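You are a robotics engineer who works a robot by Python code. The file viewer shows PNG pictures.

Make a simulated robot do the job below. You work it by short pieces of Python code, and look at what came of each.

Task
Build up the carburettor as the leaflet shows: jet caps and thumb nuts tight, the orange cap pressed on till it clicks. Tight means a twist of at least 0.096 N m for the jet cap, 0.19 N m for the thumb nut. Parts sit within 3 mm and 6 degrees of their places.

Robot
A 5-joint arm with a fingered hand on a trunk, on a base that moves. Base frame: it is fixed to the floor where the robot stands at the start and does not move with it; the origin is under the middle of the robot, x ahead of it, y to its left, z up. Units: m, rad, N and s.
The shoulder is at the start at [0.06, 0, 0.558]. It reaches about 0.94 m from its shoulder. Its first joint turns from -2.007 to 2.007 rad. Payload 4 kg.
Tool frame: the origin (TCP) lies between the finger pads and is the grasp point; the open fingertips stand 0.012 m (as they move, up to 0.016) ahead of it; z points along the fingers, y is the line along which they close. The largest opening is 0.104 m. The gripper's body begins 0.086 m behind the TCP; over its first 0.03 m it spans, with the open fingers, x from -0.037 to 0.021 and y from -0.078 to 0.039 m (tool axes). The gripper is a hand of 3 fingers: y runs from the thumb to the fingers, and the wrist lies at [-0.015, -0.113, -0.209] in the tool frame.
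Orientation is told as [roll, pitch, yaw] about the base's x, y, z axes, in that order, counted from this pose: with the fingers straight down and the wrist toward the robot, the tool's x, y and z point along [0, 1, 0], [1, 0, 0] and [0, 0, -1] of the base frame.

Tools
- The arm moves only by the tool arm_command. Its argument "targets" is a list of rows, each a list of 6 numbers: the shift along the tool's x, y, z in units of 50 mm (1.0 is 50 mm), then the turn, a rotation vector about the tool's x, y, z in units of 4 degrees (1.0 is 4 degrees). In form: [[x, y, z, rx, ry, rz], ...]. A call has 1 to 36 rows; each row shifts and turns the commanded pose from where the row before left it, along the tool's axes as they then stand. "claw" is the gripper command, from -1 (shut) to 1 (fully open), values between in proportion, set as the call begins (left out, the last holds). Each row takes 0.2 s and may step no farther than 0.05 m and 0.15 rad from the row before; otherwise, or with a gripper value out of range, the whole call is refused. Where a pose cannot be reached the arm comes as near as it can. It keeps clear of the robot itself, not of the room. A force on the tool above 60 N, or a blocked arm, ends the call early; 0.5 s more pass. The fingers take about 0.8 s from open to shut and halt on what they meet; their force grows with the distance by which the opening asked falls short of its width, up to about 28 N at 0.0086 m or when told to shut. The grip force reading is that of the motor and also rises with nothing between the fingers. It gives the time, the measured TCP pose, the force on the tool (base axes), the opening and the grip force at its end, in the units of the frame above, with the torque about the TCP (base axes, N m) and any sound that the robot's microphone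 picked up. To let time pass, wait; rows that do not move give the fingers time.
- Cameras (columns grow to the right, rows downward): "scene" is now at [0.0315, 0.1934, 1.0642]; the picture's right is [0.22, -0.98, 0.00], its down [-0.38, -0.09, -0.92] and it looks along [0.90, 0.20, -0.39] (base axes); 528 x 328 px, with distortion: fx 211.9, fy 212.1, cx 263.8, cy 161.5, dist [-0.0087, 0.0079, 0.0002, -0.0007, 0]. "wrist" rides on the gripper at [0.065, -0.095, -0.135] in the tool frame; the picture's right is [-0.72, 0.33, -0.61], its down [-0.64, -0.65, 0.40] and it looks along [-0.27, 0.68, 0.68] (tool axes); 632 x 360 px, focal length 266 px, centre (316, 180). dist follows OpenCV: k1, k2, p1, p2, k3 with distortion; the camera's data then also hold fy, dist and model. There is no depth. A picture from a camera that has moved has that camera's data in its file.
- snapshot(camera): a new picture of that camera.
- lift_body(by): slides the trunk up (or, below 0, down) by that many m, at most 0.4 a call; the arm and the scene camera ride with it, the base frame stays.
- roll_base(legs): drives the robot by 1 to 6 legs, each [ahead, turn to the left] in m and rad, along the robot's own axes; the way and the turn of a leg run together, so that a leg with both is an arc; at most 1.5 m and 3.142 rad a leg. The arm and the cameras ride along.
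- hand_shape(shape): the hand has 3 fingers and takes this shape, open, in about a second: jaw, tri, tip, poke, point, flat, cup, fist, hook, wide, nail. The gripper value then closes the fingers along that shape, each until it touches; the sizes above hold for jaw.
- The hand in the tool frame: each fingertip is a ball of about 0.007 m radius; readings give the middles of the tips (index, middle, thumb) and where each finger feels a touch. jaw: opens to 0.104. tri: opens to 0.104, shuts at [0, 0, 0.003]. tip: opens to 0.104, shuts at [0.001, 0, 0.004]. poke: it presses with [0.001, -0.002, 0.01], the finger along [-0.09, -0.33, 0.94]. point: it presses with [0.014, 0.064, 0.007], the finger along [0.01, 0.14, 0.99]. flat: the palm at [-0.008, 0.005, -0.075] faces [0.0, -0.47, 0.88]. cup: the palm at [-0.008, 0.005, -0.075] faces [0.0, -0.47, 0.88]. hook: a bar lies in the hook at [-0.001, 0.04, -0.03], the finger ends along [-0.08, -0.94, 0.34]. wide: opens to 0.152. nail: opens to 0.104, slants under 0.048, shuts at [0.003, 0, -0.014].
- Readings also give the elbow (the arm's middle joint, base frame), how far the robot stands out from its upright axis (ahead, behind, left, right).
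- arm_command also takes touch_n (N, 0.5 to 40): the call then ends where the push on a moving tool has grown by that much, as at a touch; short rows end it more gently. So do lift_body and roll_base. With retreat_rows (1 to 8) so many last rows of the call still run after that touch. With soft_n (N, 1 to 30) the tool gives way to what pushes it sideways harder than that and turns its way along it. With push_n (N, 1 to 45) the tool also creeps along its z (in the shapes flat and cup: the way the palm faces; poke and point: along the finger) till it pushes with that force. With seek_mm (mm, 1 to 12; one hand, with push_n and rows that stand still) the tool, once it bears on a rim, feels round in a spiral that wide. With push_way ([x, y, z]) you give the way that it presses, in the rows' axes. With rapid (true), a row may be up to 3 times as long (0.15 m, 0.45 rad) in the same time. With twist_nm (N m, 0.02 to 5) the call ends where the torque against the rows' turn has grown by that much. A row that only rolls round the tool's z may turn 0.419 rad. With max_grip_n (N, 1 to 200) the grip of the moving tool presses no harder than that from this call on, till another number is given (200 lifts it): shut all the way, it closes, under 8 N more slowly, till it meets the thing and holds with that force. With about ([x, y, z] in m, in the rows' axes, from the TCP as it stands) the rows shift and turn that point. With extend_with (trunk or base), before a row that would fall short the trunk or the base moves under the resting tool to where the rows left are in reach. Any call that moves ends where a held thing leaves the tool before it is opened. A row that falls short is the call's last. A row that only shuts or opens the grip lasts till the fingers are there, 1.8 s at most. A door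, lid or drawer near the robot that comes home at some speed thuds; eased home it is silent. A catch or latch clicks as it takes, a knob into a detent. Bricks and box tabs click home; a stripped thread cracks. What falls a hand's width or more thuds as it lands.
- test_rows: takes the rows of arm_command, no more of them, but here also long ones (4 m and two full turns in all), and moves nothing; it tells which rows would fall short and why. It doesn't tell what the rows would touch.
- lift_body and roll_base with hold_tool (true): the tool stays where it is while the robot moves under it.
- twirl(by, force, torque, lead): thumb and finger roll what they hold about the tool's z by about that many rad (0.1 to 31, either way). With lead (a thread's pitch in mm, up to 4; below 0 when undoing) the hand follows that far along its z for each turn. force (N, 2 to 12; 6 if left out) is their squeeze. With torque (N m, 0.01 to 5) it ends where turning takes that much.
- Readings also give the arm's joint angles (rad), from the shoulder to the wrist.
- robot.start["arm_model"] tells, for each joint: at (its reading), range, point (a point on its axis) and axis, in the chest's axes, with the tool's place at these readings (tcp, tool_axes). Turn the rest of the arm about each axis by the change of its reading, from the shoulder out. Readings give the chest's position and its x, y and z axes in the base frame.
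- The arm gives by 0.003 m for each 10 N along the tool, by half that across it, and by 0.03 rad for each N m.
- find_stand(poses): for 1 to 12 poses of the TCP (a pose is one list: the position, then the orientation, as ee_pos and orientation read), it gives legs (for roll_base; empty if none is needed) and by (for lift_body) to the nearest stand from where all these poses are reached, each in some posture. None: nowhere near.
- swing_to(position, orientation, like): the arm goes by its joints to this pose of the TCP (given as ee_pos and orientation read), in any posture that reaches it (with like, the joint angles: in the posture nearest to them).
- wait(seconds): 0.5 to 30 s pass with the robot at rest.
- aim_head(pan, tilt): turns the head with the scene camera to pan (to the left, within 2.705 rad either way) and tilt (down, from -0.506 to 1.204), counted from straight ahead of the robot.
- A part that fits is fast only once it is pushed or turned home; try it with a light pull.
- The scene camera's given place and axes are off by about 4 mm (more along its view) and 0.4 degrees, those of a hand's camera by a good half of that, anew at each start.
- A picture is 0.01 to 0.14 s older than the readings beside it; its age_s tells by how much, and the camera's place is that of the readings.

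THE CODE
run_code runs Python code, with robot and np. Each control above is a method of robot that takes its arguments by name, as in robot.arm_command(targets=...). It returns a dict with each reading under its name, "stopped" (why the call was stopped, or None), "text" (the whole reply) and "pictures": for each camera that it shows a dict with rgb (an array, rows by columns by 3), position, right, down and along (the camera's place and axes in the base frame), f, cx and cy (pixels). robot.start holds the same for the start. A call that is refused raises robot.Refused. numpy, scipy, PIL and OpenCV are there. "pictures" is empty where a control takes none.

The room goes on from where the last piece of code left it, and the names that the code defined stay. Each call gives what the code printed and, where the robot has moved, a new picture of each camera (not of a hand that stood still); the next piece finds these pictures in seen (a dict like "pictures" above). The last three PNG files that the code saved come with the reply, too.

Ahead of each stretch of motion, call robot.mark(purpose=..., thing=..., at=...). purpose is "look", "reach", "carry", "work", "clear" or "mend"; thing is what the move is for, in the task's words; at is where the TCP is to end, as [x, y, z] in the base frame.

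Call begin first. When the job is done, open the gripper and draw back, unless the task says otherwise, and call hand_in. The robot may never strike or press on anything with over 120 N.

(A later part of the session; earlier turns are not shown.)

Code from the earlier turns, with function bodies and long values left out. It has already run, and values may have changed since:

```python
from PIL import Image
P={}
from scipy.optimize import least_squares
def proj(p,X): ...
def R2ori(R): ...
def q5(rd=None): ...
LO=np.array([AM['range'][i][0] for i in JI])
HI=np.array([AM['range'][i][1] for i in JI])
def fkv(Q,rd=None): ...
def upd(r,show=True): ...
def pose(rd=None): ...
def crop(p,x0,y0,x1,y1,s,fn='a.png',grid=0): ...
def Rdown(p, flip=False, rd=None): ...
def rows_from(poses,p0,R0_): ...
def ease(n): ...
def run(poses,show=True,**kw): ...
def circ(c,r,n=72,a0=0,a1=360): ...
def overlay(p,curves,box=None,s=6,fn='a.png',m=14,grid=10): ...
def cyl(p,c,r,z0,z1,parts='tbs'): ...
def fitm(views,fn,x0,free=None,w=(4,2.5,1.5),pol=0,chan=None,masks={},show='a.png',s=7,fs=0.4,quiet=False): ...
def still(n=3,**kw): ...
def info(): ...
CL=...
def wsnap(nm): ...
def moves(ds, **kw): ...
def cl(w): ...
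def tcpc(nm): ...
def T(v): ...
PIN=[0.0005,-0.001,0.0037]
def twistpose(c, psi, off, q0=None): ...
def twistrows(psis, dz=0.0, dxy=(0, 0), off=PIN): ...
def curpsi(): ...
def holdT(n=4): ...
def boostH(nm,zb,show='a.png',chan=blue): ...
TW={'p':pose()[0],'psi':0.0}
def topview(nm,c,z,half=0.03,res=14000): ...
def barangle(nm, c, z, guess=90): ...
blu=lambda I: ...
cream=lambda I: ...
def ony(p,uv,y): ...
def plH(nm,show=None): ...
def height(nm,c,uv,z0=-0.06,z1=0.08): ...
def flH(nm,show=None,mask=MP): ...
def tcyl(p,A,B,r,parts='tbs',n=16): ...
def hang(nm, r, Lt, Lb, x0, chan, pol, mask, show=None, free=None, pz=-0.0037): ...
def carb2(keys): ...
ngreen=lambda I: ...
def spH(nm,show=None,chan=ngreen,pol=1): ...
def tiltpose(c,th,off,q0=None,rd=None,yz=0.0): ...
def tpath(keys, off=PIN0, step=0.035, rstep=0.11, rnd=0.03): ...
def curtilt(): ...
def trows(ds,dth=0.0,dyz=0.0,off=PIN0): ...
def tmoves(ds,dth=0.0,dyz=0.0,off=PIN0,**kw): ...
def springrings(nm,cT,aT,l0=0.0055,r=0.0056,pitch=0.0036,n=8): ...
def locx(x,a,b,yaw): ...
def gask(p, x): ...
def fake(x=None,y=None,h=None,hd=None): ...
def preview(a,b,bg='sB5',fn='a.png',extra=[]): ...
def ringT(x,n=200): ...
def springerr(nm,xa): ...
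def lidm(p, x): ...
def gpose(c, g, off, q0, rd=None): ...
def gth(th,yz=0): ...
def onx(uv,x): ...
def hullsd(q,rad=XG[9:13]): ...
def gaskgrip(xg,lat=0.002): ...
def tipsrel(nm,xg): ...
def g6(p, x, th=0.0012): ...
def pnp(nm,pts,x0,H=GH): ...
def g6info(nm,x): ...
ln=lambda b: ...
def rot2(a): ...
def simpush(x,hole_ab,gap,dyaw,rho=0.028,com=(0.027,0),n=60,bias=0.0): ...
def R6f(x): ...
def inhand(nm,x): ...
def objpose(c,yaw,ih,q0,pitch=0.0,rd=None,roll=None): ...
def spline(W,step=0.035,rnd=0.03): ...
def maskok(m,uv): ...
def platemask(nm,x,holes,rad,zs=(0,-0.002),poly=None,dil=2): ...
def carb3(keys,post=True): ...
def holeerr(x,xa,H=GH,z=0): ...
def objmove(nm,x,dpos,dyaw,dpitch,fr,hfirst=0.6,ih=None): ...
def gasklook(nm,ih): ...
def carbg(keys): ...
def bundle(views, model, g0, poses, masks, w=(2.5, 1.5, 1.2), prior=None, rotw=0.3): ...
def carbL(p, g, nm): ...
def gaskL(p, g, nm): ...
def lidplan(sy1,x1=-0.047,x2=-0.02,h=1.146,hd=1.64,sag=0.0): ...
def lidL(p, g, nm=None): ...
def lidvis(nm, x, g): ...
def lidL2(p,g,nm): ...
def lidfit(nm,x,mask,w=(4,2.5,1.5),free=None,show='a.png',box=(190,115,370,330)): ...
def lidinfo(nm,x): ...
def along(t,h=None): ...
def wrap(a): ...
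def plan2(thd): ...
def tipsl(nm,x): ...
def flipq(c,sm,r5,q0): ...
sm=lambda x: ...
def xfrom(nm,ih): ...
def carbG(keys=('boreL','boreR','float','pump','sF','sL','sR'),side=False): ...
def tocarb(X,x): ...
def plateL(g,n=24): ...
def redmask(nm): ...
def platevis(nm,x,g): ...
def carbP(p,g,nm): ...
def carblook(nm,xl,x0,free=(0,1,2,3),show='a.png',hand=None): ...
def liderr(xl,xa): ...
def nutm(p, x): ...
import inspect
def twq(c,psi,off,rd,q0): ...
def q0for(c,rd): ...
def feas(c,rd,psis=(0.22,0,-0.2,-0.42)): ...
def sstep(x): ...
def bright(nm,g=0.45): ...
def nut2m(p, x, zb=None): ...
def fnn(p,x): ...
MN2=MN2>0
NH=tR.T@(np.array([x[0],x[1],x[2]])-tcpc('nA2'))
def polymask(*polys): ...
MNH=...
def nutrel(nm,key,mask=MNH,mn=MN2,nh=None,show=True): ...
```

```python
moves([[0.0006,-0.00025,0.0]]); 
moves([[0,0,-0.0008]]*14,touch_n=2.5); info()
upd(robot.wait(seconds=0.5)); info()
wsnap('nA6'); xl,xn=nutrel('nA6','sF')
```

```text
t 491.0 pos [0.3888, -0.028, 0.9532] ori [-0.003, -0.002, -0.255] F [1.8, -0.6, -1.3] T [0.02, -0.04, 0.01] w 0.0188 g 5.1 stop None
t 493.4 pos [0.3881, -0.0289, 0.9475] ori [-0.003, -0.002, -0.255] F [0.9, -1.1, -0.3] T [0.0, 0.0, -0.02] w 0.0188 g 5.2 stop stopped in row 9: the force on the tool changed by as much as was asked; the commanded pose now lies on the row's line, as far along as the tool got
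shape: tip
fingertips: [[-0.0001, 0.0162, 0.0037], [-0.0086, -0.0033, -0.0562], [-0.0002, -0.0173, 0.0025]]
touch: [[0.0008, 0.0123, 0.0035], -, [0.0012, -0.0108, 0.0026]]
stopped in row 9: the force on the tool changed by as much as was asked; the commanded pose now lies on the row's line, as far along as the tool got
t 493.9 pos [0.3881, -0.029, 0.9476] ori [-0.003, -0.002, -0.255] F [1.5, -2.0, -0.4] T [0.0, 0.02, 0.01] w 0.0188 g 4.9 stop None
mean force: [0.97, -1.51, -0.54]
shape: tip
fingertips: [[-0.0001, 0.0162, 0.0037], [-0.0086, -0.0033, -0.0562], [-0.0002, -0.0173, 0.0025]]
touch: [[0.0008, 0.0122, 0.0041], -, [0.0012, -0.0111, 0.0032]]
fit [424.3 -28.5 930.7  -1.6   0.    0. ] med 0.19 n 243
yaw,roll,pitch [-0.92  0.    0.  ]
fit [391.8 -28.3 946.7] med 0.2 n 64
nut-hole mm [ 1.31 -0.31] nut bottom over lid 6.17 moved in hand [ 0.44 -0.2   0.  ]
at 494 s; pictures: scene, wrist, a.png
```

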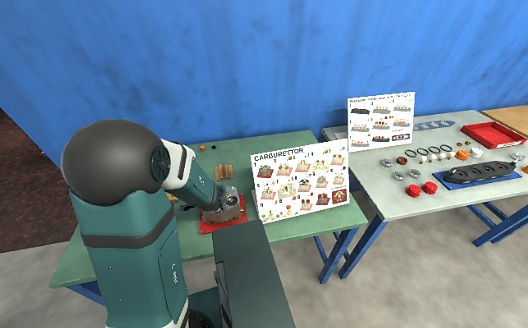

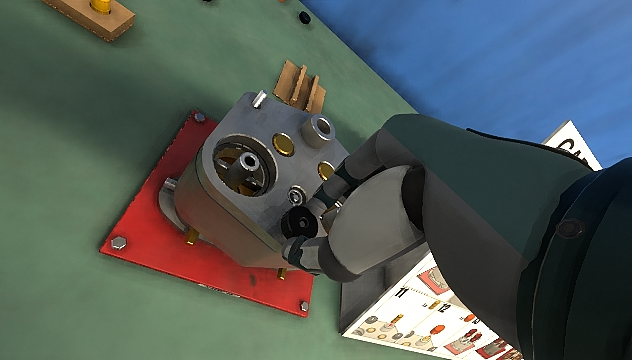

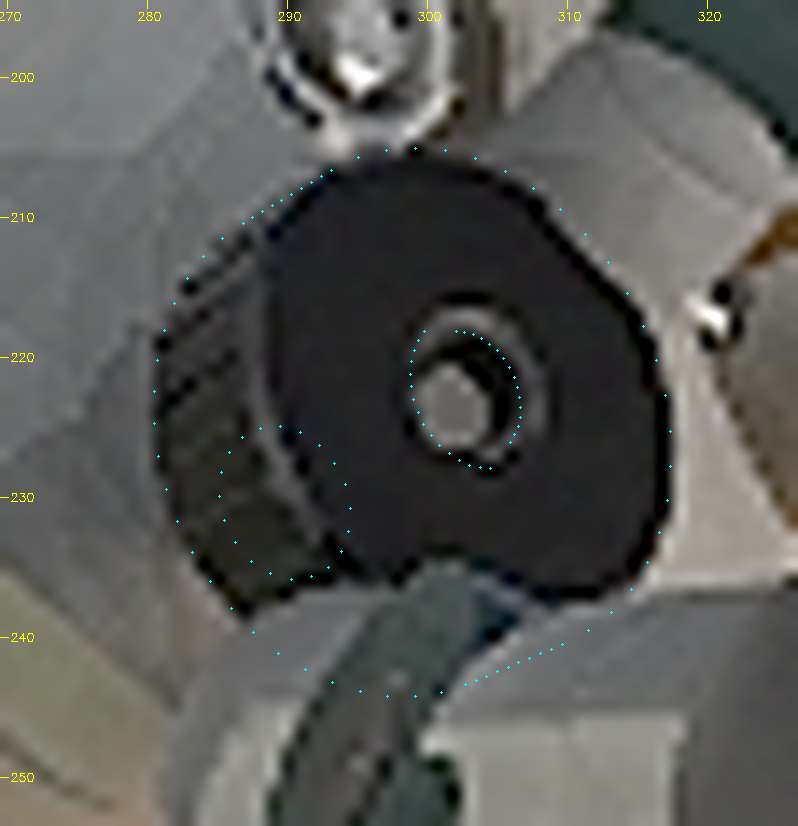

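```python
moves([[0.0003,-0.0004,0.0]]+[[0,0,0]]*5,push_n=3.0); info()
wsnap('nA7'); xl,xn=nutrel('nA7','sF')
```

```text
t 495.5 pos [0.3888, -0.0276, 0.9449] ori [-0.001, -0.004, -0.255] F [1.4, -3.1, 3.4] T [-0.04, -0.05, -0.02] w 0.0192 g 5.2 stop None
mean force: [0.88, -2.53, 1.42]
shape: tip
fingertips: [[-0.0001, 0.0162, 0.0037], [-0.0086, -0.0033, -0.0562], [0.0, -0.0172, 0.0021]]
touch: [[0.0007, 0.013, 0.0041], -, [0.0, -0.011, 0.0027]]
fit [425.  -27.2 930.6  -1.8   0.    0. ] med 0.21 n 241
yaw,roll,pitch [-1.01  0.    0.  ]
fit [393.2 -27.7 943.5] med 0.22 n 64
nut-hole mm [ 2.05 -1.14] nut bottom over lid 3.06 moved in hand [ 0.9  -0.77  0.  ]
at 495 s; pictures: scene, wrist, a.png
```

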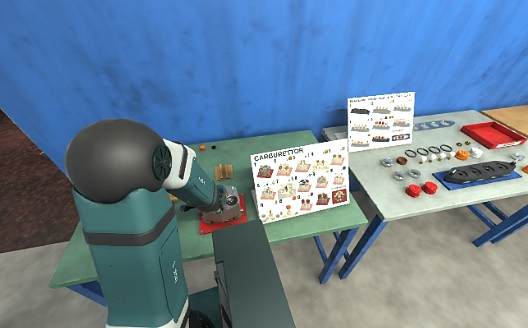

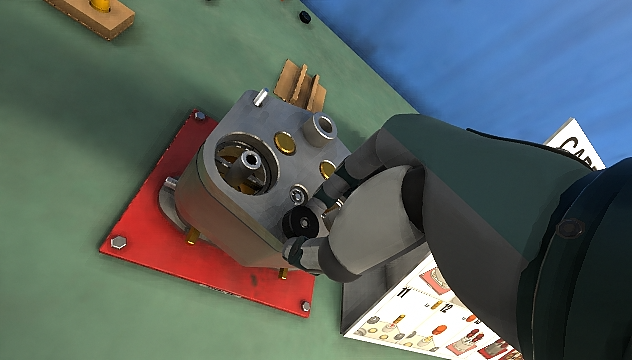

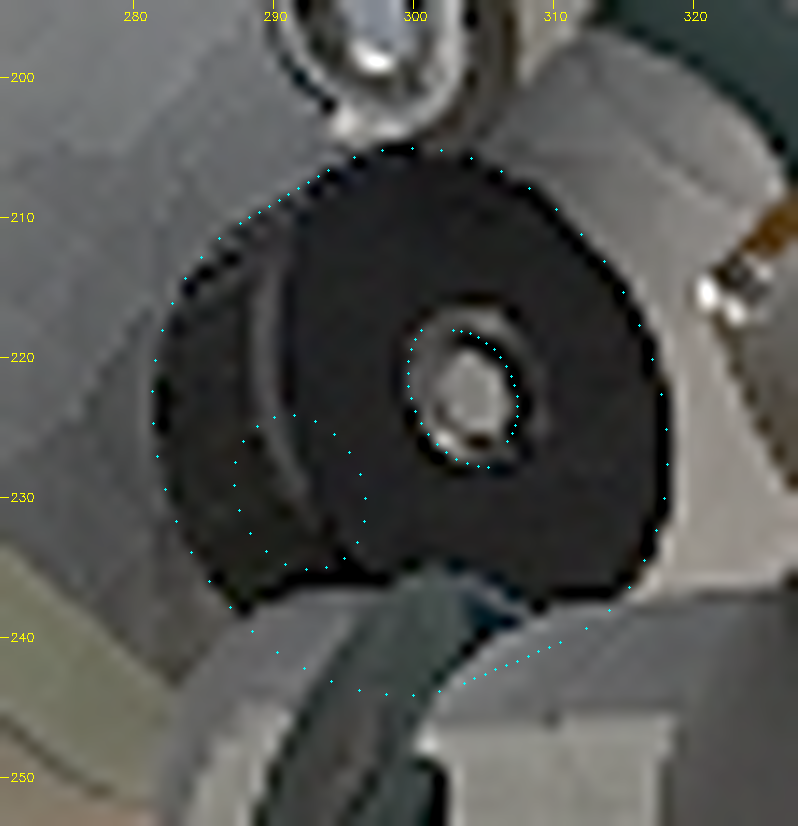

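```python
def tipsov(nm,box=(270,180,345,275),s=11,fn='a.png',extra=[]):
    p=P[nm]; rd=p['rd']; tp,tR=pose(rd); t0=tcpc(nm); cur=list(extra)
    for i,r in((0,0.007),(2,0.0077)):
        c=t0+tR@np.array(rd['fingertips'][i]); v=c-p['position']; v/=np.linalg.norm(v); e1=np.cross(v,[0,0,1]); e1/=np.linalg.norm(e1); e2=np.cross(v,e1); t=np.linspace(0,2*np.pi,40)[:,None]
        cur.append(c+r*(np.cos(t)*e1+np.sin(t)*e2))
    return overlay(bright(nm,0.6),cur,box=box,s=s,fn=fn)
A=[tipsov(k,fn=None,s=6) for k in('nA7','kA3','kA8')]; Image.fromarray(np.hstack(A)).save('a.png')
```

```text
at 495 s; pictures: a.png
```

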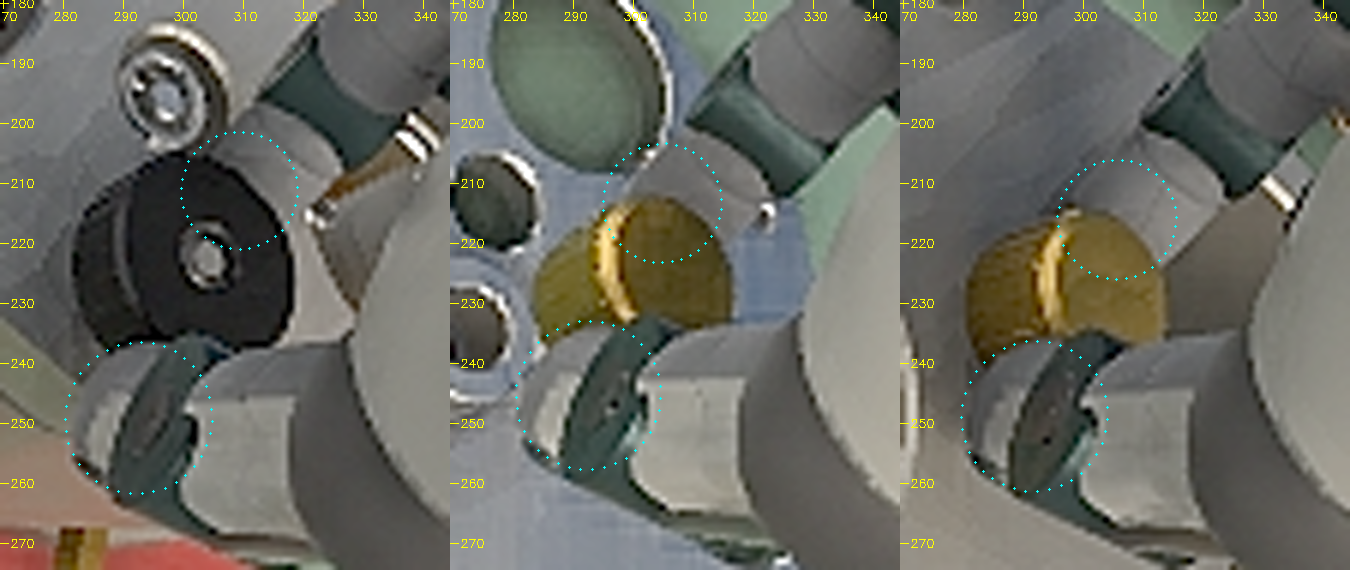

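```python
robot.mark(purpose='work',thing='thumb nut',at=[0.389,-0.0275,0.9425])
upd(robot.twirl(by=21,force=10,torque=0.06,lead=0.45)); info()
wsnap('nA8'); b=bright('nA8',0.6); crop(P[b],265,185,345,275,10,'a.png',10)
```

```text
t 580.0 pos [0.4007, -0.038, 0.9433] ori [-0.033, -0.018, -0.229] F [-0.8, -0.3, -0.3] T [0.0, -0.03, 0.0] w 0.0389 g 0.1 stop it turns too hard, or the strokes slip, at about 0.02 N m
shape: tip
fingertips: [[0.0002, 0.0273, 0.0042], [-0.0092, -0.004, -0.0473], [-0.0011, -0.0289, 0.0024]]
touch: [-, -, [0.0035, -0.0219, 0.0029]]
fingers rolled: 20.735
strokes: 30
stopped: it turns too hard, or the strokes slip, at about 0.02 N m
at 580 s; pictures: scene, wrist, a.png
```

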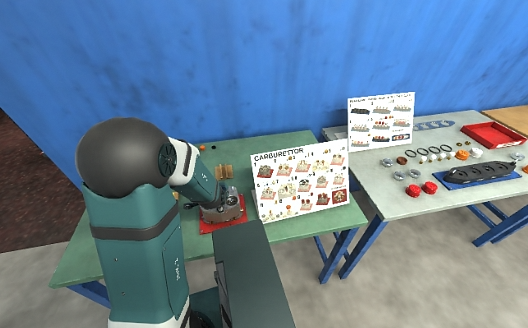

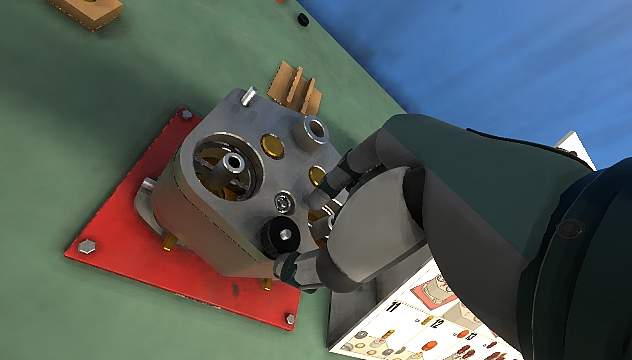

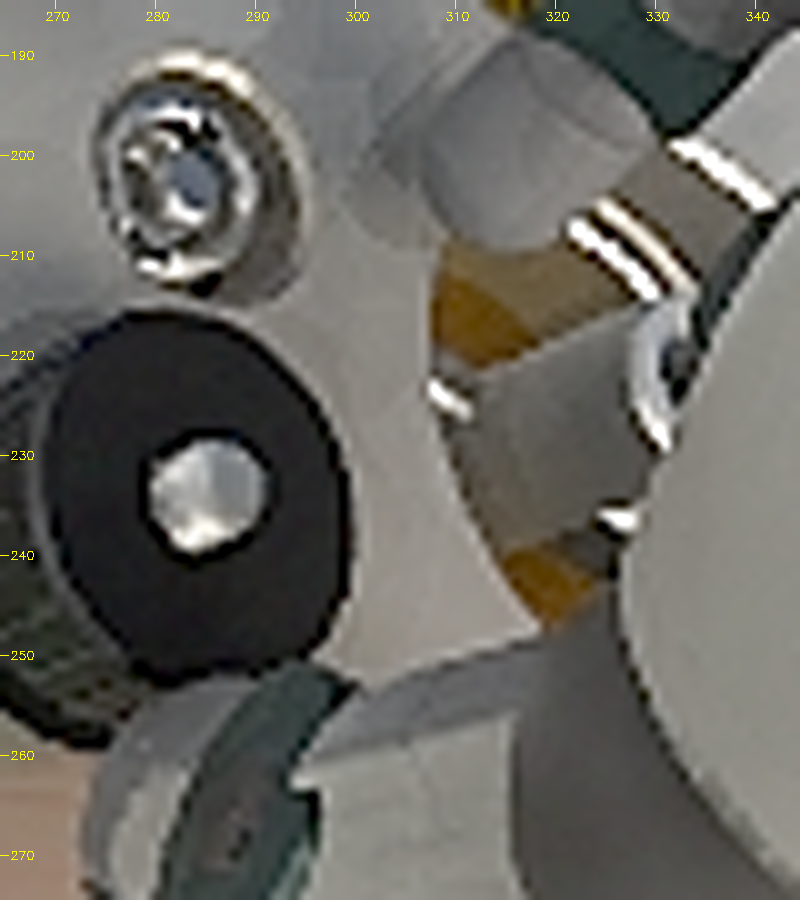

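```python
MO=polymask([(270,262),(282,251),(295,248),(305,249),(325,243),(326,225),(332,205),(320,213),(306,210),(304,195),(320,175),(345,150),(385,110),(632,110),(632,360),(420,360),(410,260),(360,300),(320,300),(270,290)])
xl=lidfit('nA8',np.r_[0.4254,-0.0271,0.9313,-0.0018,0,0],MO,free=[0,1,2,3],show='b.png',box=(170,80,350,290))
b=bright('nA8',0.6); sp=locx(xl,-0.034,0,xl[3]*10)
f=lambda p,x: cyl(p,x[:2],x[3],x[2]-0.0098+0.0009,x[2]-0.0009,'tbs')
xn=fitm([b],f,np.r_[sp,xl[2]+0.0105,0.0128],free=[0,1],w=(3,2,1.2),masks={b:MO},show=None); print((xn[:2]-sp)*1000)
xn=fitm([b],f,np.r_[sp,xl[2]+0.0105,0.0128],free=[2],w=(3,2,1.2),masks={b:MO},show=None); print((xn[2]-xl[2])*1000)
xn=fitm([b],f,np.r_[sp,xl[2]+0.0105,0.0128],free=[0,1,2],w=(3,2,1.2),masks={b:MO},show=None); print((xn[:2]-sp)*1000,(xn[2]-xl[2])*1000)
overlay(b,[X for X,_ in f(P[b],xn)+cyl(P[b],xn[:2],0.00275,xn[2],xl[2]+0.0136,'tsb')],s=18,fn='a.png',m=10)
```

```text
fit [424.5 -27.  930.9  -1.8   0.    0. ] med 0.24 n 266
yaw,roll,pitch [-1.04  0.    0.  ]
fit [391.6 -26.8 941.4  12.8] med 0.13 n 47
[ 1.0799 -0.3781]
fit [390.5 -26.4 942.7  12.8] med 0.38 n 45
11.886998444209262
fit [391.6 -26.8 941.2  12.8] med 0.13 n 48
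[ 1.1519 -0.4405] 10.368618273560726
at 580 s; pictures: b.png, a.png
```

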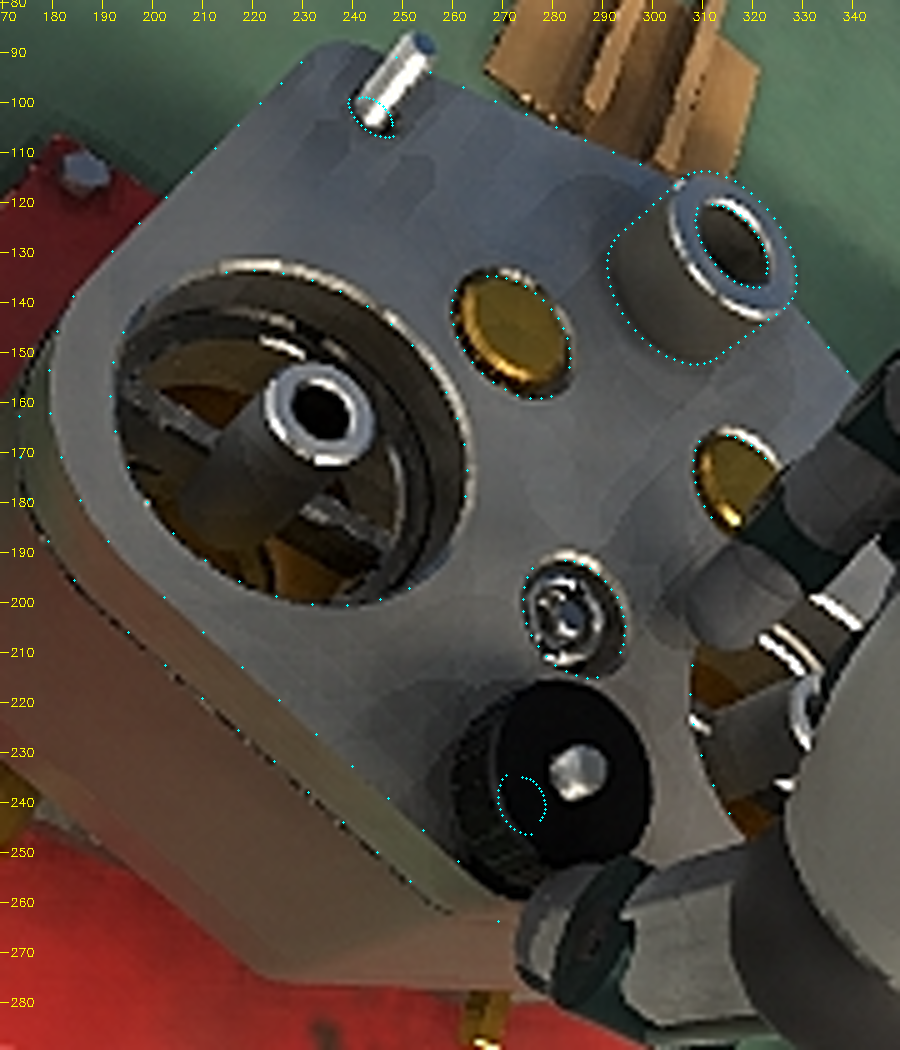

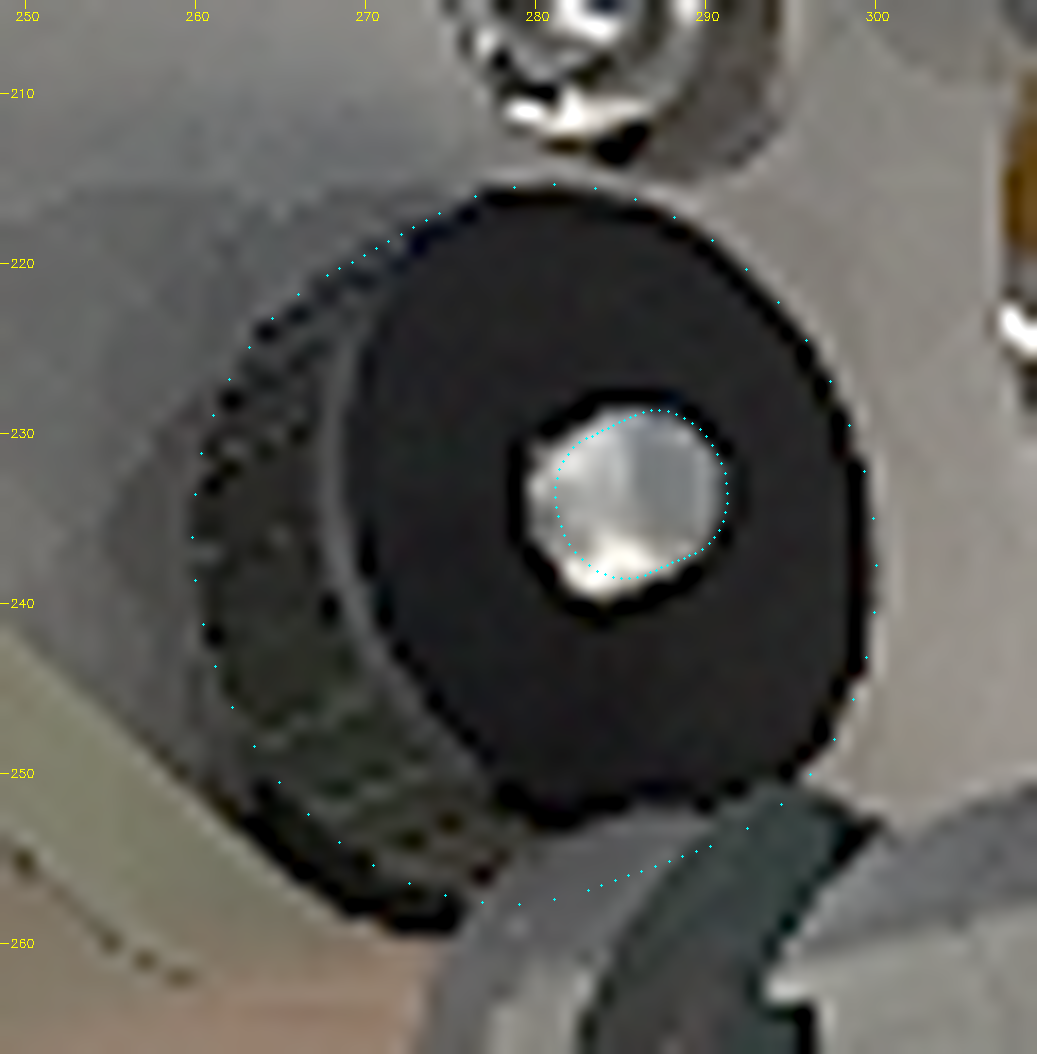

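```python
def toback(c,back=0.22,n=5,**kw):
    # from the measured pose to the pinch point c with the pinch line turned back; open fingers
    global TW
    tp,tR=pose(); c0=tp+tR@PIN; TW={'p':np.array(c)-Rdown(c)@np.array(PIN),'psi':0.0}; ps0=R2ori(Rdown(TW['p']))[2]; cur=curpsi(); q=q5(); ps=[]
    for u in ease(n):
        a,b,q,e=twistpose(c0+u*(np.array(c)-c0),ps0+cur+u*(back-cur),PIN,q); assert e<1e-4,e; ps.append((a,b))
    r=run(ps,**kw); TW['psi']=back; return r
NP=sp+[0.0003,-0.0001]; t0=tcpc('nA8'); tp,tR=pose(); dcal=tp-t0; print(dcal*1000)
c=np.r_[NP,xl[2]+0.0087]+dcal
toback(c,claw=cl(0.038)); info(); print(curpsi(),q5())
wsnap('nA9'); tipsov('nA9',box=(265,180,345,280),s=10)
```

```text
[-0.6502  0.5704 -0.713 ]
t 581.4 pos [0.3913, -0.026, 0.9421] ori [-0.155, 0.002, -0.029] F [0.6, 0.6, -0.9] T [-0.01, 0.02, -0.02] w 0.0367 g 0.1 stop None
   err [ 0.1568 -0.0943 -0.4759] [-0.0043  0.0021  0.006 ]
shape: tip
fingertips: [[-0.0005, 0.0259, 0.0037], [-0.0092, -0.004, -0.0473], [0.0, -0.0274, 0.0034]]
0.22617430897282062 [ 1.859  0.281  2.442 -0.241 -0.253]
at 581 s; pictures: scene, wrist, a.png
```

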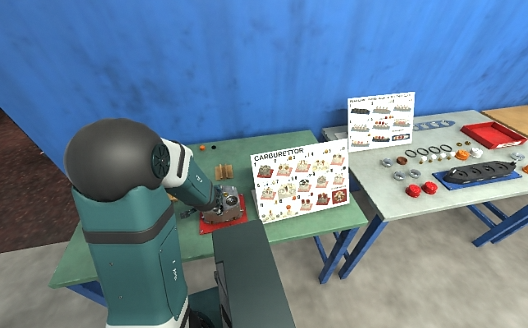

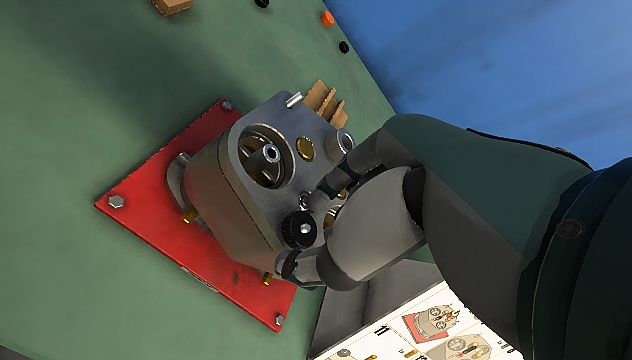

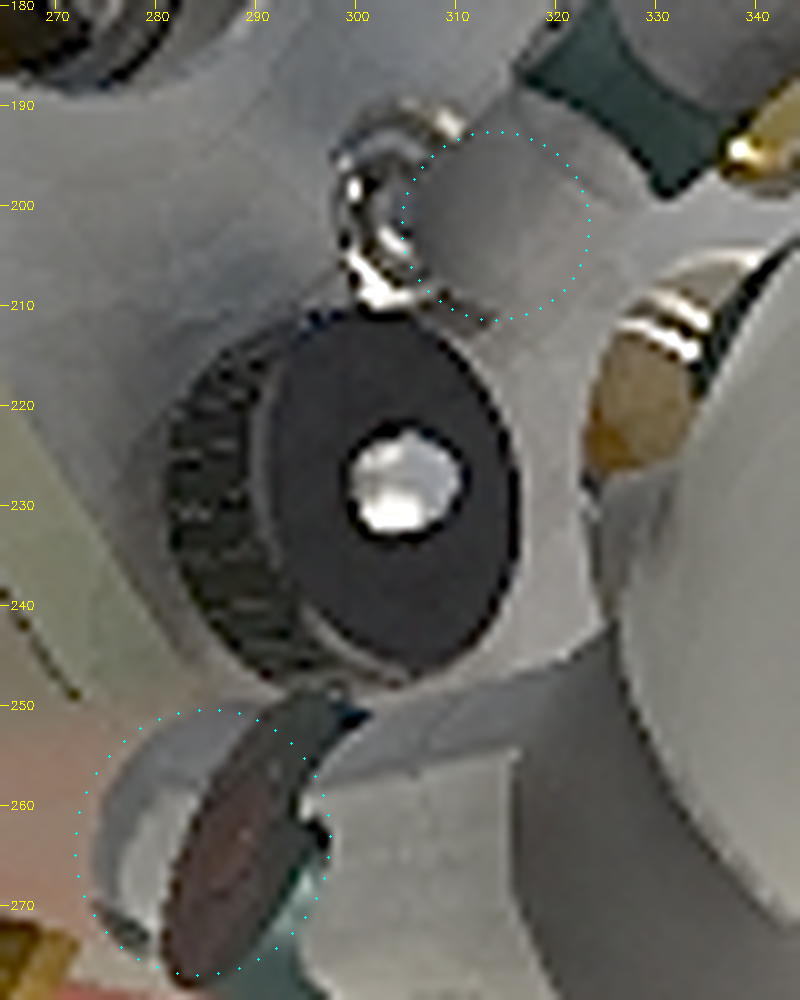

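```python
MO2=polymask([(270,255),(285,249),(302,249),(324,241),(326,215),(335,203),(320,214),(304,212),(302,195),(320,175),(345,150),(385,110),(632,110),(632,360),(420,360),(410,260),(360,300),(320,300),(270,290)])
xl9=lidfit('nA9',np.r_[0.4254,-0.0271,0.9313,-0.0018,0,0],MO2,free=[0,1,2,3],show=None)
def relcam(nm,xl,g=0.6):
    # the picture with its camera given in the lid's frame
    p=dict(P[bright(nm,g)]); R=R6f(xl); p['position']=R.T@(p['position']-xl[:3])
    for k in('right','down','along'): p[k]=R.T@p[k]
    P[nm+'L']=p; return nm+'L'
A,B=relcam('nA8',xl),relcam('nA9',xl9)
f=lambda p,x: cyl(p,x[:2],x[3],x[4],x[2]-0.0009,'tbs')+cyl(p,x[:2],0.00275,x[2],x[5]-0.0004,'ts')
for v in([A],[B],[A,B]):
    xx=fitm(v,f,[-0.034,0,0.011,0.0128,0.002,0.0145],w=(3,2,1.2),masks={A:MO,B:MO2},show=None)
Image.fromarray(np.hstack([overlay(k,[X for X,_ in f(P[k],xx)],s=14,fn=None,box=bx) for k,bx in((A,(255,208,305,263)),(B,(275,200,325,255)))])).save('a.png')
```

```text
fit [424.  -26.7 931.5  -1.6   0.    0. ] med 0.21 n 206
yaw,roll,pitch [-0.89  0.    0.  ]
fit [-41.2   8.   25.9  11.3  17.7  28.1] med 0.12 n 92
fit [-39.3   5.7  19.8  11.9  11.4  22.2] med 0.15 n 93
fit [-34.2   1.1  13.1  12.5   4.1  16. ] med 0.18 n 180
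at 581 s; pictures: a.png
```

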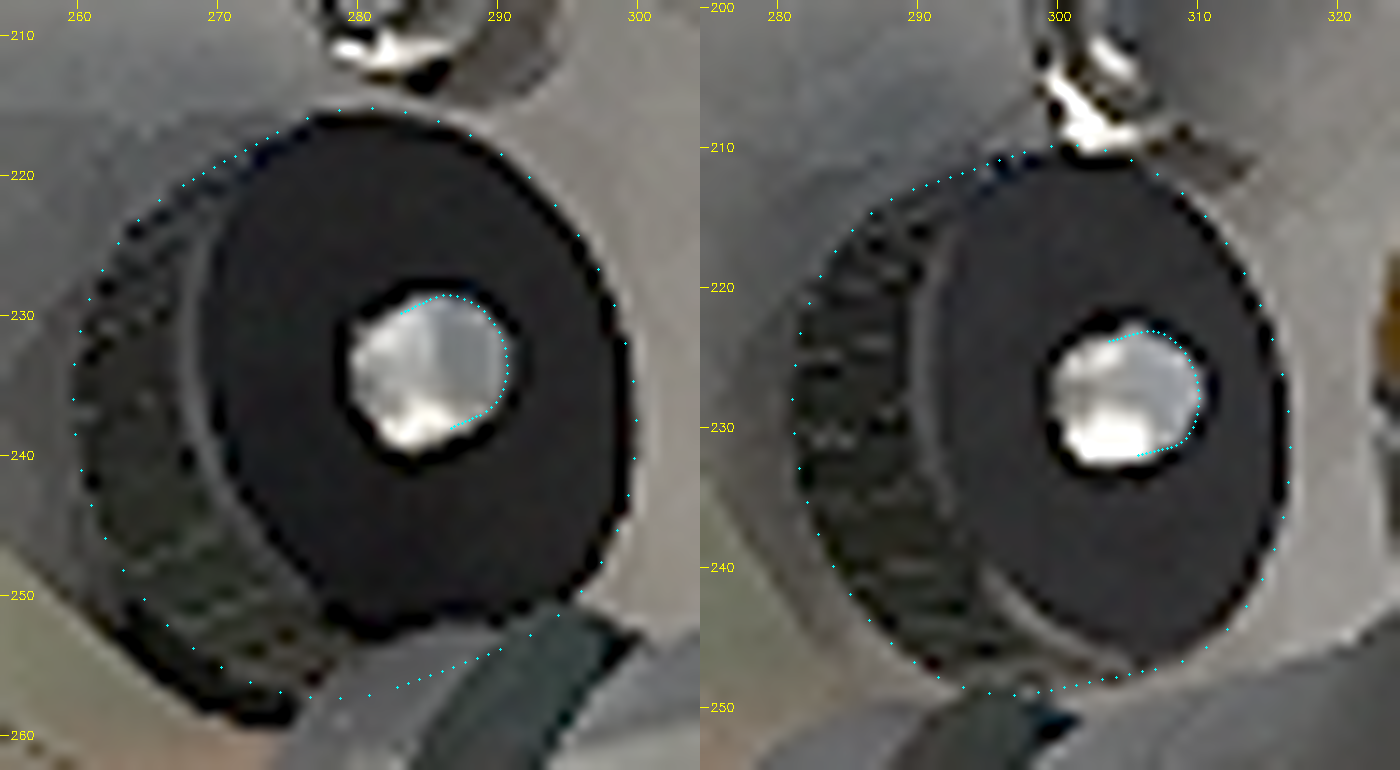

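```python
ims=[]
for k in('nA1','nA2'):
    uv=proj(P[k],[0.7437,0.143,0.827])[0].astype(int); ims.append(crop(P[bright(k,0.5)],uv[0]-15,uv[1]-15,uv[0]+15,uv[1]+15,20,None))
Image.fromarray(np.hstack(ims)).save('a.png')
crop(P[bright('L2',0.7)],145,52,225,138,12,'b.png')
for k in P:
    if k[-1] in 'HbL' or 'rd' not in P[k] or P[k]['rgb'].shape[0]!=360: continue
    for nn,X in(('n1',[0.470,0.142,0.827]),('n2',[0.7437,0.143,0.827])):
        uv=proj(P[k],X)[0]; v=np.array(X)-P[k]['position']; d=np.linalg.norm(v)
        if v@P[k]['along']>0 and 15<uv[0]<380 and 15<uv[1]<345 and d<0.3 and -v[2]/d<0.62: print(k,nn,uv.round(0),round(d,3),np.degrees(np.arcsin(-v[2]/d)).round(0))
```

```text
at 581 s; pictures: a.png, b.png
```

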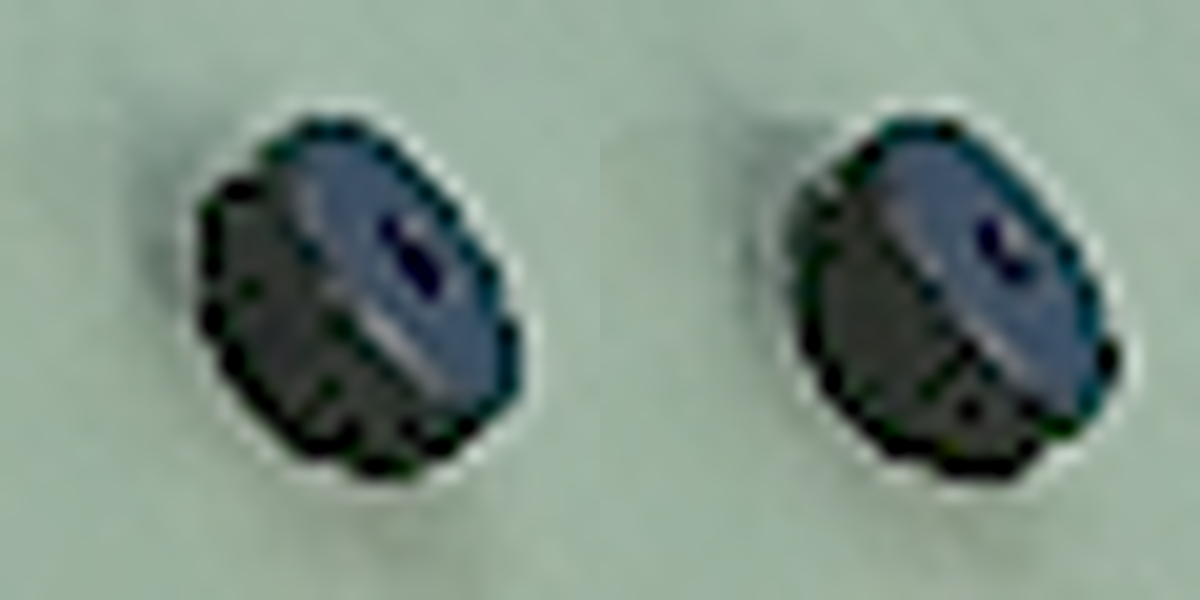

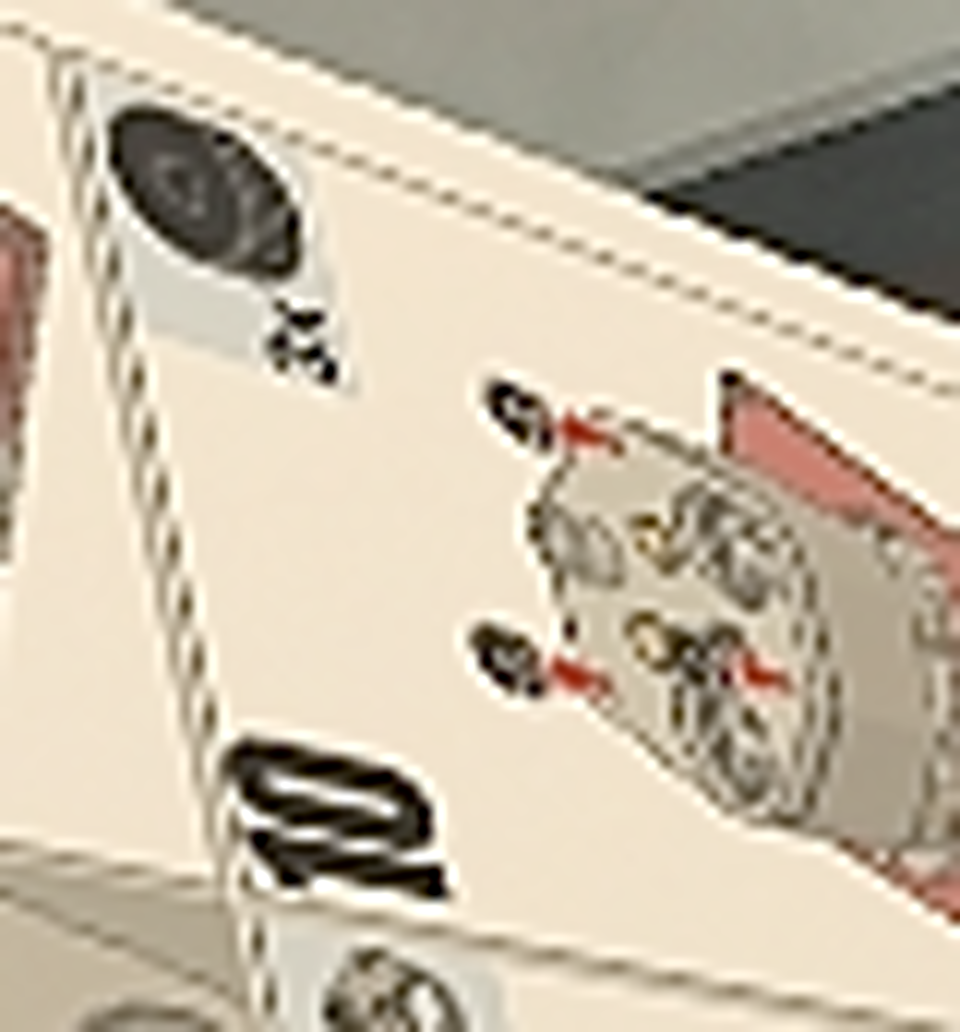

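```python
tp,tR=pose(); R=R6f(xl9); print('pinch in lid',R.T@(tcpc('nA9')+tR@PIN-xl9[:3])*1000)
def twist(nm,end=-0.42,step=0.02):
    r=upd(robot.arm_command(targets=twistrows(list(np.arange(TW['psi']-step,end-1e-6,-step))),twist_nm=nm)); info(); TW['psi']=curpsi(); print('psi',TW['psi'])
still(1,claw=-1,max_grip_n=200); info()
twist(0.20); T=holdT(2)
wsnap('nA10'); tipsov('nA10',box=(265,180,345,280),s=10)
```

```text
pinch in lid [-33.6773   0.5889   7.7772]
t 586.6 pos [0.3929, -0.0263, 0.942] ori [-0.155, 0.0, -0.029] F [2.1, 0.3, 0.3] T [0.02, -0.07, 0.05] w 0.014 g 28.5 stop None
mean force: [1.16, 0.07, 0.26]
shape: tip
fingertips: [[0.0006, 0.0135, 0.0041], [-0.0089, -0.0021, -0.0529], [-0.0011, -0.018, 0.0025]]
touch: [[-0.0003, 0.0104, 0.0032], -, [0.0002, -0.0143, 0.0015]]
t 594.5 pos [0.3923, -0.0276, 0.9432] ori [0.302, -0.004, -0.664] F [-0.4, 0.7, 0.1] T [-0.06, 0.02, 0.19] w 0.0136 g 27.2 stop None
shape: tip
fingertips: [[0.0002, 0.0145, 0.0044], [-0.0082, -0.0015, -0.058], [-0.0003, -0.018, 0.003]]
touch: [[-0.001, 0.0099, 0.0041], -, [0.0008, -0.015, 0.0034]]
psi -0.40859647998913223
[[-0.02 -0.01  0.15 -1.5  -0.4  -0.1 ]
 [-0.04  0.    0.17 -3.1  -0.1  -0.3 ]]
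mean [-0.03  -0.005  0.16  -2.3   -0.25  -0.2  ]
at 596 s; pictures: scene, wrist, a.png
```

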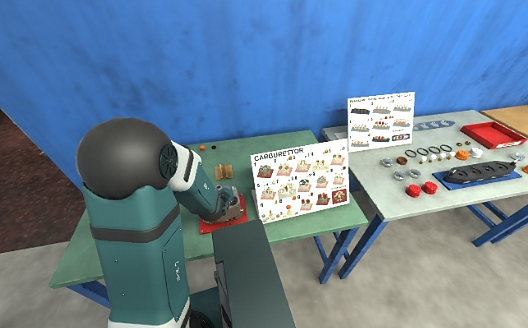

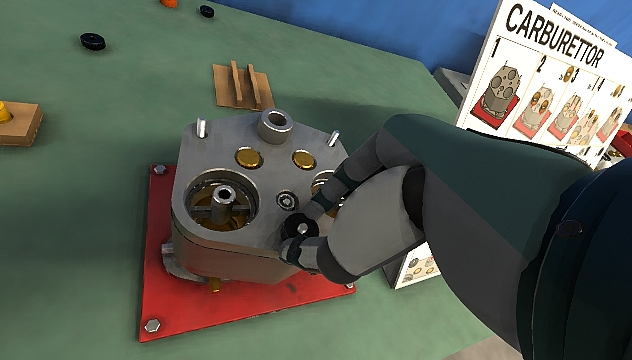

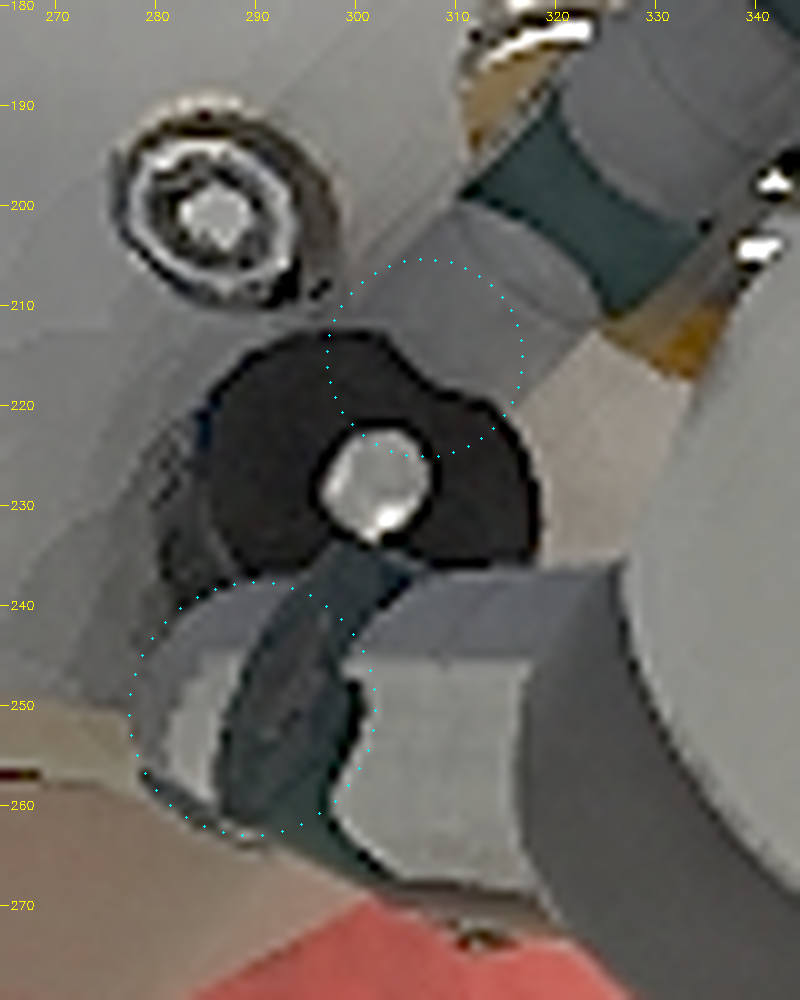

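```python
def regrip(back=0.22,n=6,w=0.034):
    still(1,claw=cl(w))
    cur=TW['psi']; upd(robot.arm_command(targets=twistrows(list(cur+ease(n)*(back-cur))))); TW['psi']=back
    still(1,claw=-1,max_grip_n=200); info()
regrip()
twist(0.23); T=holdT(3)
```

```text
t 600.5 pos [0.391, -0.0293, 0.941] ori [0.301, -0.002, -0.672] F [-0.3, -0.4, -0.2] T [-0.02, -0.05, 0.0] w 0.0326 g 0.1 stop None
Traceback (most recent call last):
  File "code231", line 5, in <module>
    regrip()
    ~~~~~~^^
  File "code231", line 3, in regrip
    cur=TW['psi']; upd(robot.arm_command(targets=twistrows(list(cur+ease(n)*(back-cur))))); TW['psi']=back
                       ~~~~~~~~~~~~~~~~~^^^^^^^^^^^^^^^^^^^^^^^^^^^^^^^^^^^^^^^^^^^^^^^^^
Refused: row 2 steps farther than a row can; nothing moved
at 601 s; pictures: scene, wrist
```

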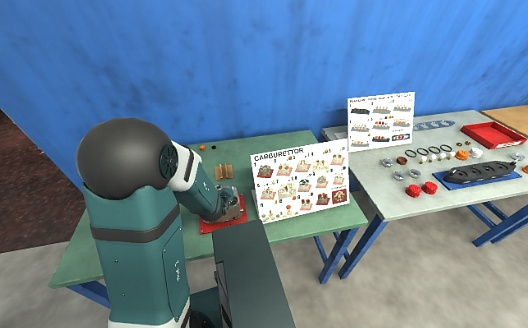

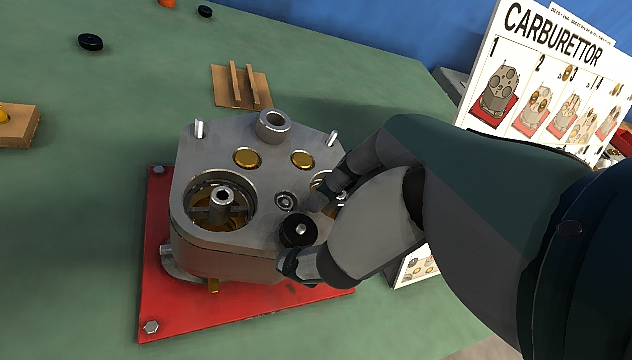

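```python
wsnap('nA11'); xl=lidfit('nA11',np.r_[0.4245,-0.0271,0.9313,-0.0018,0,0],MO2,free=[0,1,2,3],show=None)
tp,tR=pose(); R=R6f(xl); pin=R.T@(tcpc('nA11')+tR@PIN-xl[:3]); print('pinch in lid',pin*1000)
c=tp+tR@PIN+R@(np.array([-0.034,0.0005,0.0083])-pin); print(c)
toback(c,0.22,n=8); info()
```

```text
fit [423.6 -27.3 930.5  -1.9   0.    0. ] med 0.23 n 297
yaw,roll,pitch [-1.08  0.    0.  ]
pinch in lid [-32.7362  -0.5183   8.3663]
[ 0.39   -0.0264  0.9375]
t 607.9 pos [0.3908, -0.0255, 0.9445] ori [-0.151, 0.004, -0.036] F [-0.2, 0.3, 0.3] T [-0.02, -0.04, -0.03] w 0.0323 g 0.1 stop None
   err [-0.1601  0.8827  3.2206] [-0.0002  0.004   0.0002]
shape: tip
fingertips: [[0.0001, 0.0236, 0.0039], [-0.0093, -0.0046, -0.0482], [0.0002, -0.0256, 0.0029]]
at 608 s; pictures: scene, wrist
```

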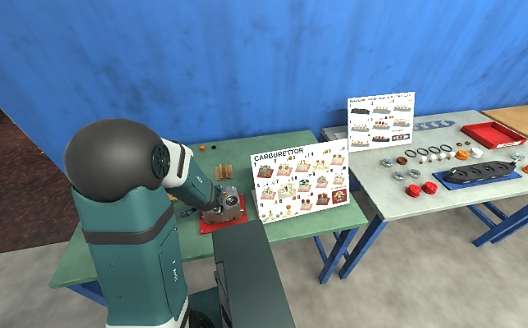

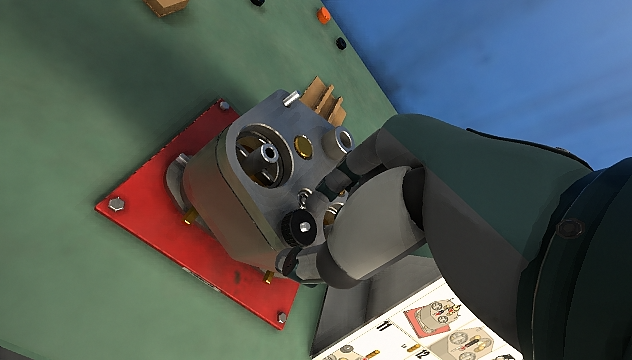

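```python
def pinlid(nm,mask=MO2,x0=None):
    wsnap(nm); xl=lidfit(nm,np.r_[0.4245,-0.0271,0.9313,-0.0018,0,0] if x0 is None else x0,mask,free=[0,1,2,3],show=None)
    tp,tR=pose(); R=R6f(xl); pin=R.T@(tcpc(nm)+tR@PIN-xl[:3]); print('pinch in lid',pin*1000); return xl,R,pin
xl,R,pin=pinlid('nA12'); d=R@(np.array([-0.034,0.0005,0.0083])-pin); print(d*1000)
assert np.abs(d).max()<0.004
upd(robot.arm_command(targets=twistrows([0.22,0.22],dz=d[2],dxy=d[:2])))
still(1,claw=-1,max_grip_n=200); info()
twist(0.23); T=holdT(3)
```

```text
fit [424.7 -26.6 931.8  -1.6   0.    0. ] med 0.21 n 207
yaw,roll,pitch [-0.94  0.    0.  ]
pinch in lid [-34.7216   0.6973   8.7194]
[ 0.7183 -0.2091 -0.4194]
t 614.0 pos [0.3909, -0.0252, 0.9446] ori [-0.149, 0.002, -0.038] F [0.0, 0.3, -0.2] T [-0.03, 0.02, -0.01] w 0.0323 g 0.0 stop None
t 615.3 pos [0.3922, -0.0279, 0.944] ori [-0.149, 0.002, -0.04] F [1.2, -6.4, -0.3] T [-0.01, -0.09, -0.06] w 0.0152 g 27.8 stop None
mean force: [0.43, -1.76, 0.23]
shape: tip
fingertips: [[0.0, 0.0135, 0.0036], [-0.009, -0.0029, -0.0511], [-0.0007, -0.0166, 0.0024]]
touch: [[0.0021, 0.0108, 0.004], -, [0.0003, -0.0135, 0.0017]]
t 624.1 pos [0.3909, -0.0299, 0.9498] ori [0.303, -0.002, -0.673] F [-0.1, -3.9, 13.8] T [-0.05, 0.05, 0.05] w 0.0056 g 28.4 stop None
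shape: tip
fingertips: [[0.0013, 0.007, 0.0028], [-0.0091, -0.0017, -0.0588], [-0.0069, -0.0091, 0.0005]]
touch: [[-0.0024, 0.0088, 0.01], -, [-0.0074, -0.0128, 0.0093]]
psi -0.41842493323945795
[[-0.04  0.04  0.01  1.1  -3.7  14.9 ]
 [-0.05  0.07  0.06 -0.3  -3.4  14.3 ]
 [-0.04  0.03  0.07 -0.3  -2.8  13.7 ]]
mean [-0.0433  0.0467  0.0467  0.1667 -3.3    14.3   ]
at 626 s; pictures: scene, wrist
```

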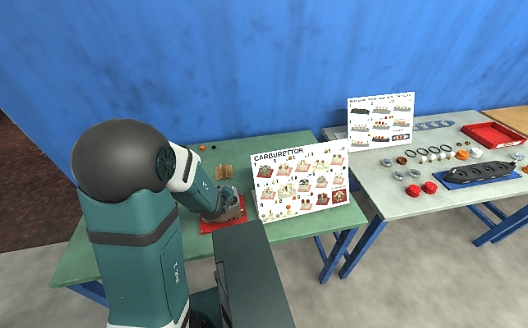

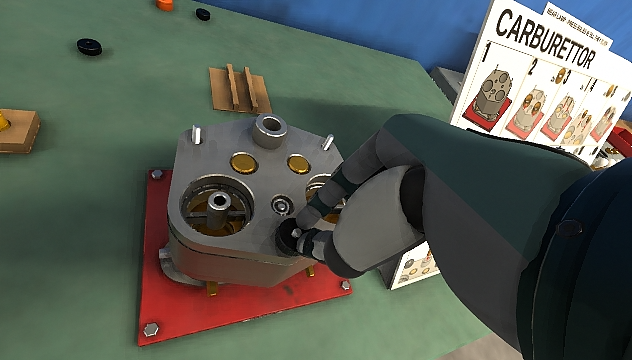

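```python
TWP=[0.0]
def twistpose(c,psi,off,q0=None,pit=None):
    # pose with the tool point off at c and the pinch line at yaw psi, its index end raised by pit
    pit=TWP[0] if pit is None else pit
    y=np.array([np.cos(psi)*np.cos(pit),np.sin(psi)*np.cos(pit),np.sin(pit)]); off=np.array(off)
    def f(q):
        a,b=fkv(q); return np.r_[a[0]+b[0]@off-c,0.1*(b[0][:,1]-y)]
    o=least_squares(f,np.clip(q5() if q0 is None else q0,LO+1e-6,HI-1e-6),bounds=(LO,HI),xtol=1e-12,ftol=1e-12,gtol=1e-14); a,b=fkv(o.x)
    return a[0],b[0],o.x,np.abs(f(o.x)).max()
def trelrows(psis,ds,pits):
    # relative rows: yaw offsets, summed shifts and pitches, from the commanded state in TW
    tp,tR=pose(); c=tp+tR@PIN; ps0=R2ori(Rdown(TW['p']))[2]
    a,b,q,e=twistpose(c,ps0+TW['psi'],PIN); poses=[]
    for dp,d,pt in zip(psis,ds,pits):
        pa,pb,q,e=twistpose(c+np.array(d),ps0+dp,PIN,q,pt); assert e<1e-4,e; poses.append((pa,pb))
    return rows_from(poses,a,b)
robot.mark(purpose='mend',thing='thumb nut',at=[0.391,-0.026,0.943])
TW['psi']=-0.42; n=8; u=ease(n)
psis=[-0.42]*4+list(-0.42+u*0.57); ds=[[0,0,.002],[0,0,.004],[0,0,.004],[0,0,.004]]+[[0,0.0005*v,.004*(1-v)] for v in u]; pits=[0]*4+list(u*0.05)
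upd(robot.arm_command(targets=trelrows(psis,ds,pits),claw=cl(0.036))); info(); TW['psi']=0.15; TWP[0]=0.05
xl,R,pin=pinlid('nA13'); tipsov('nA13',box=(265,180,345,280),s=10)
```

```text
t 628.5 pos [0.3922, -0.0269, 0.9426] ori [-0.108, -0.05, -0.107] F [-0.6, 0.1, 0.4] T [-0.01, 0.04, -0.02] w 0.0353 g 0.0 stop None
shape: tip
fingertips: [[0.0, 0.0252, 0.0033], [-0.0095, -0.0041, -0.0471], [-0.0002, -0.0257, 0.0041]]
fit [425.7 -26.7 930.5  -0.4   0.    0. ] med 0.21 n 231
yaw,roll,pitch [-0.21  0.    0.  ]
pinch in lid [-33.95     0.1976   8.8767]
at 629 s; pictures: scene, wrist, a.png
```

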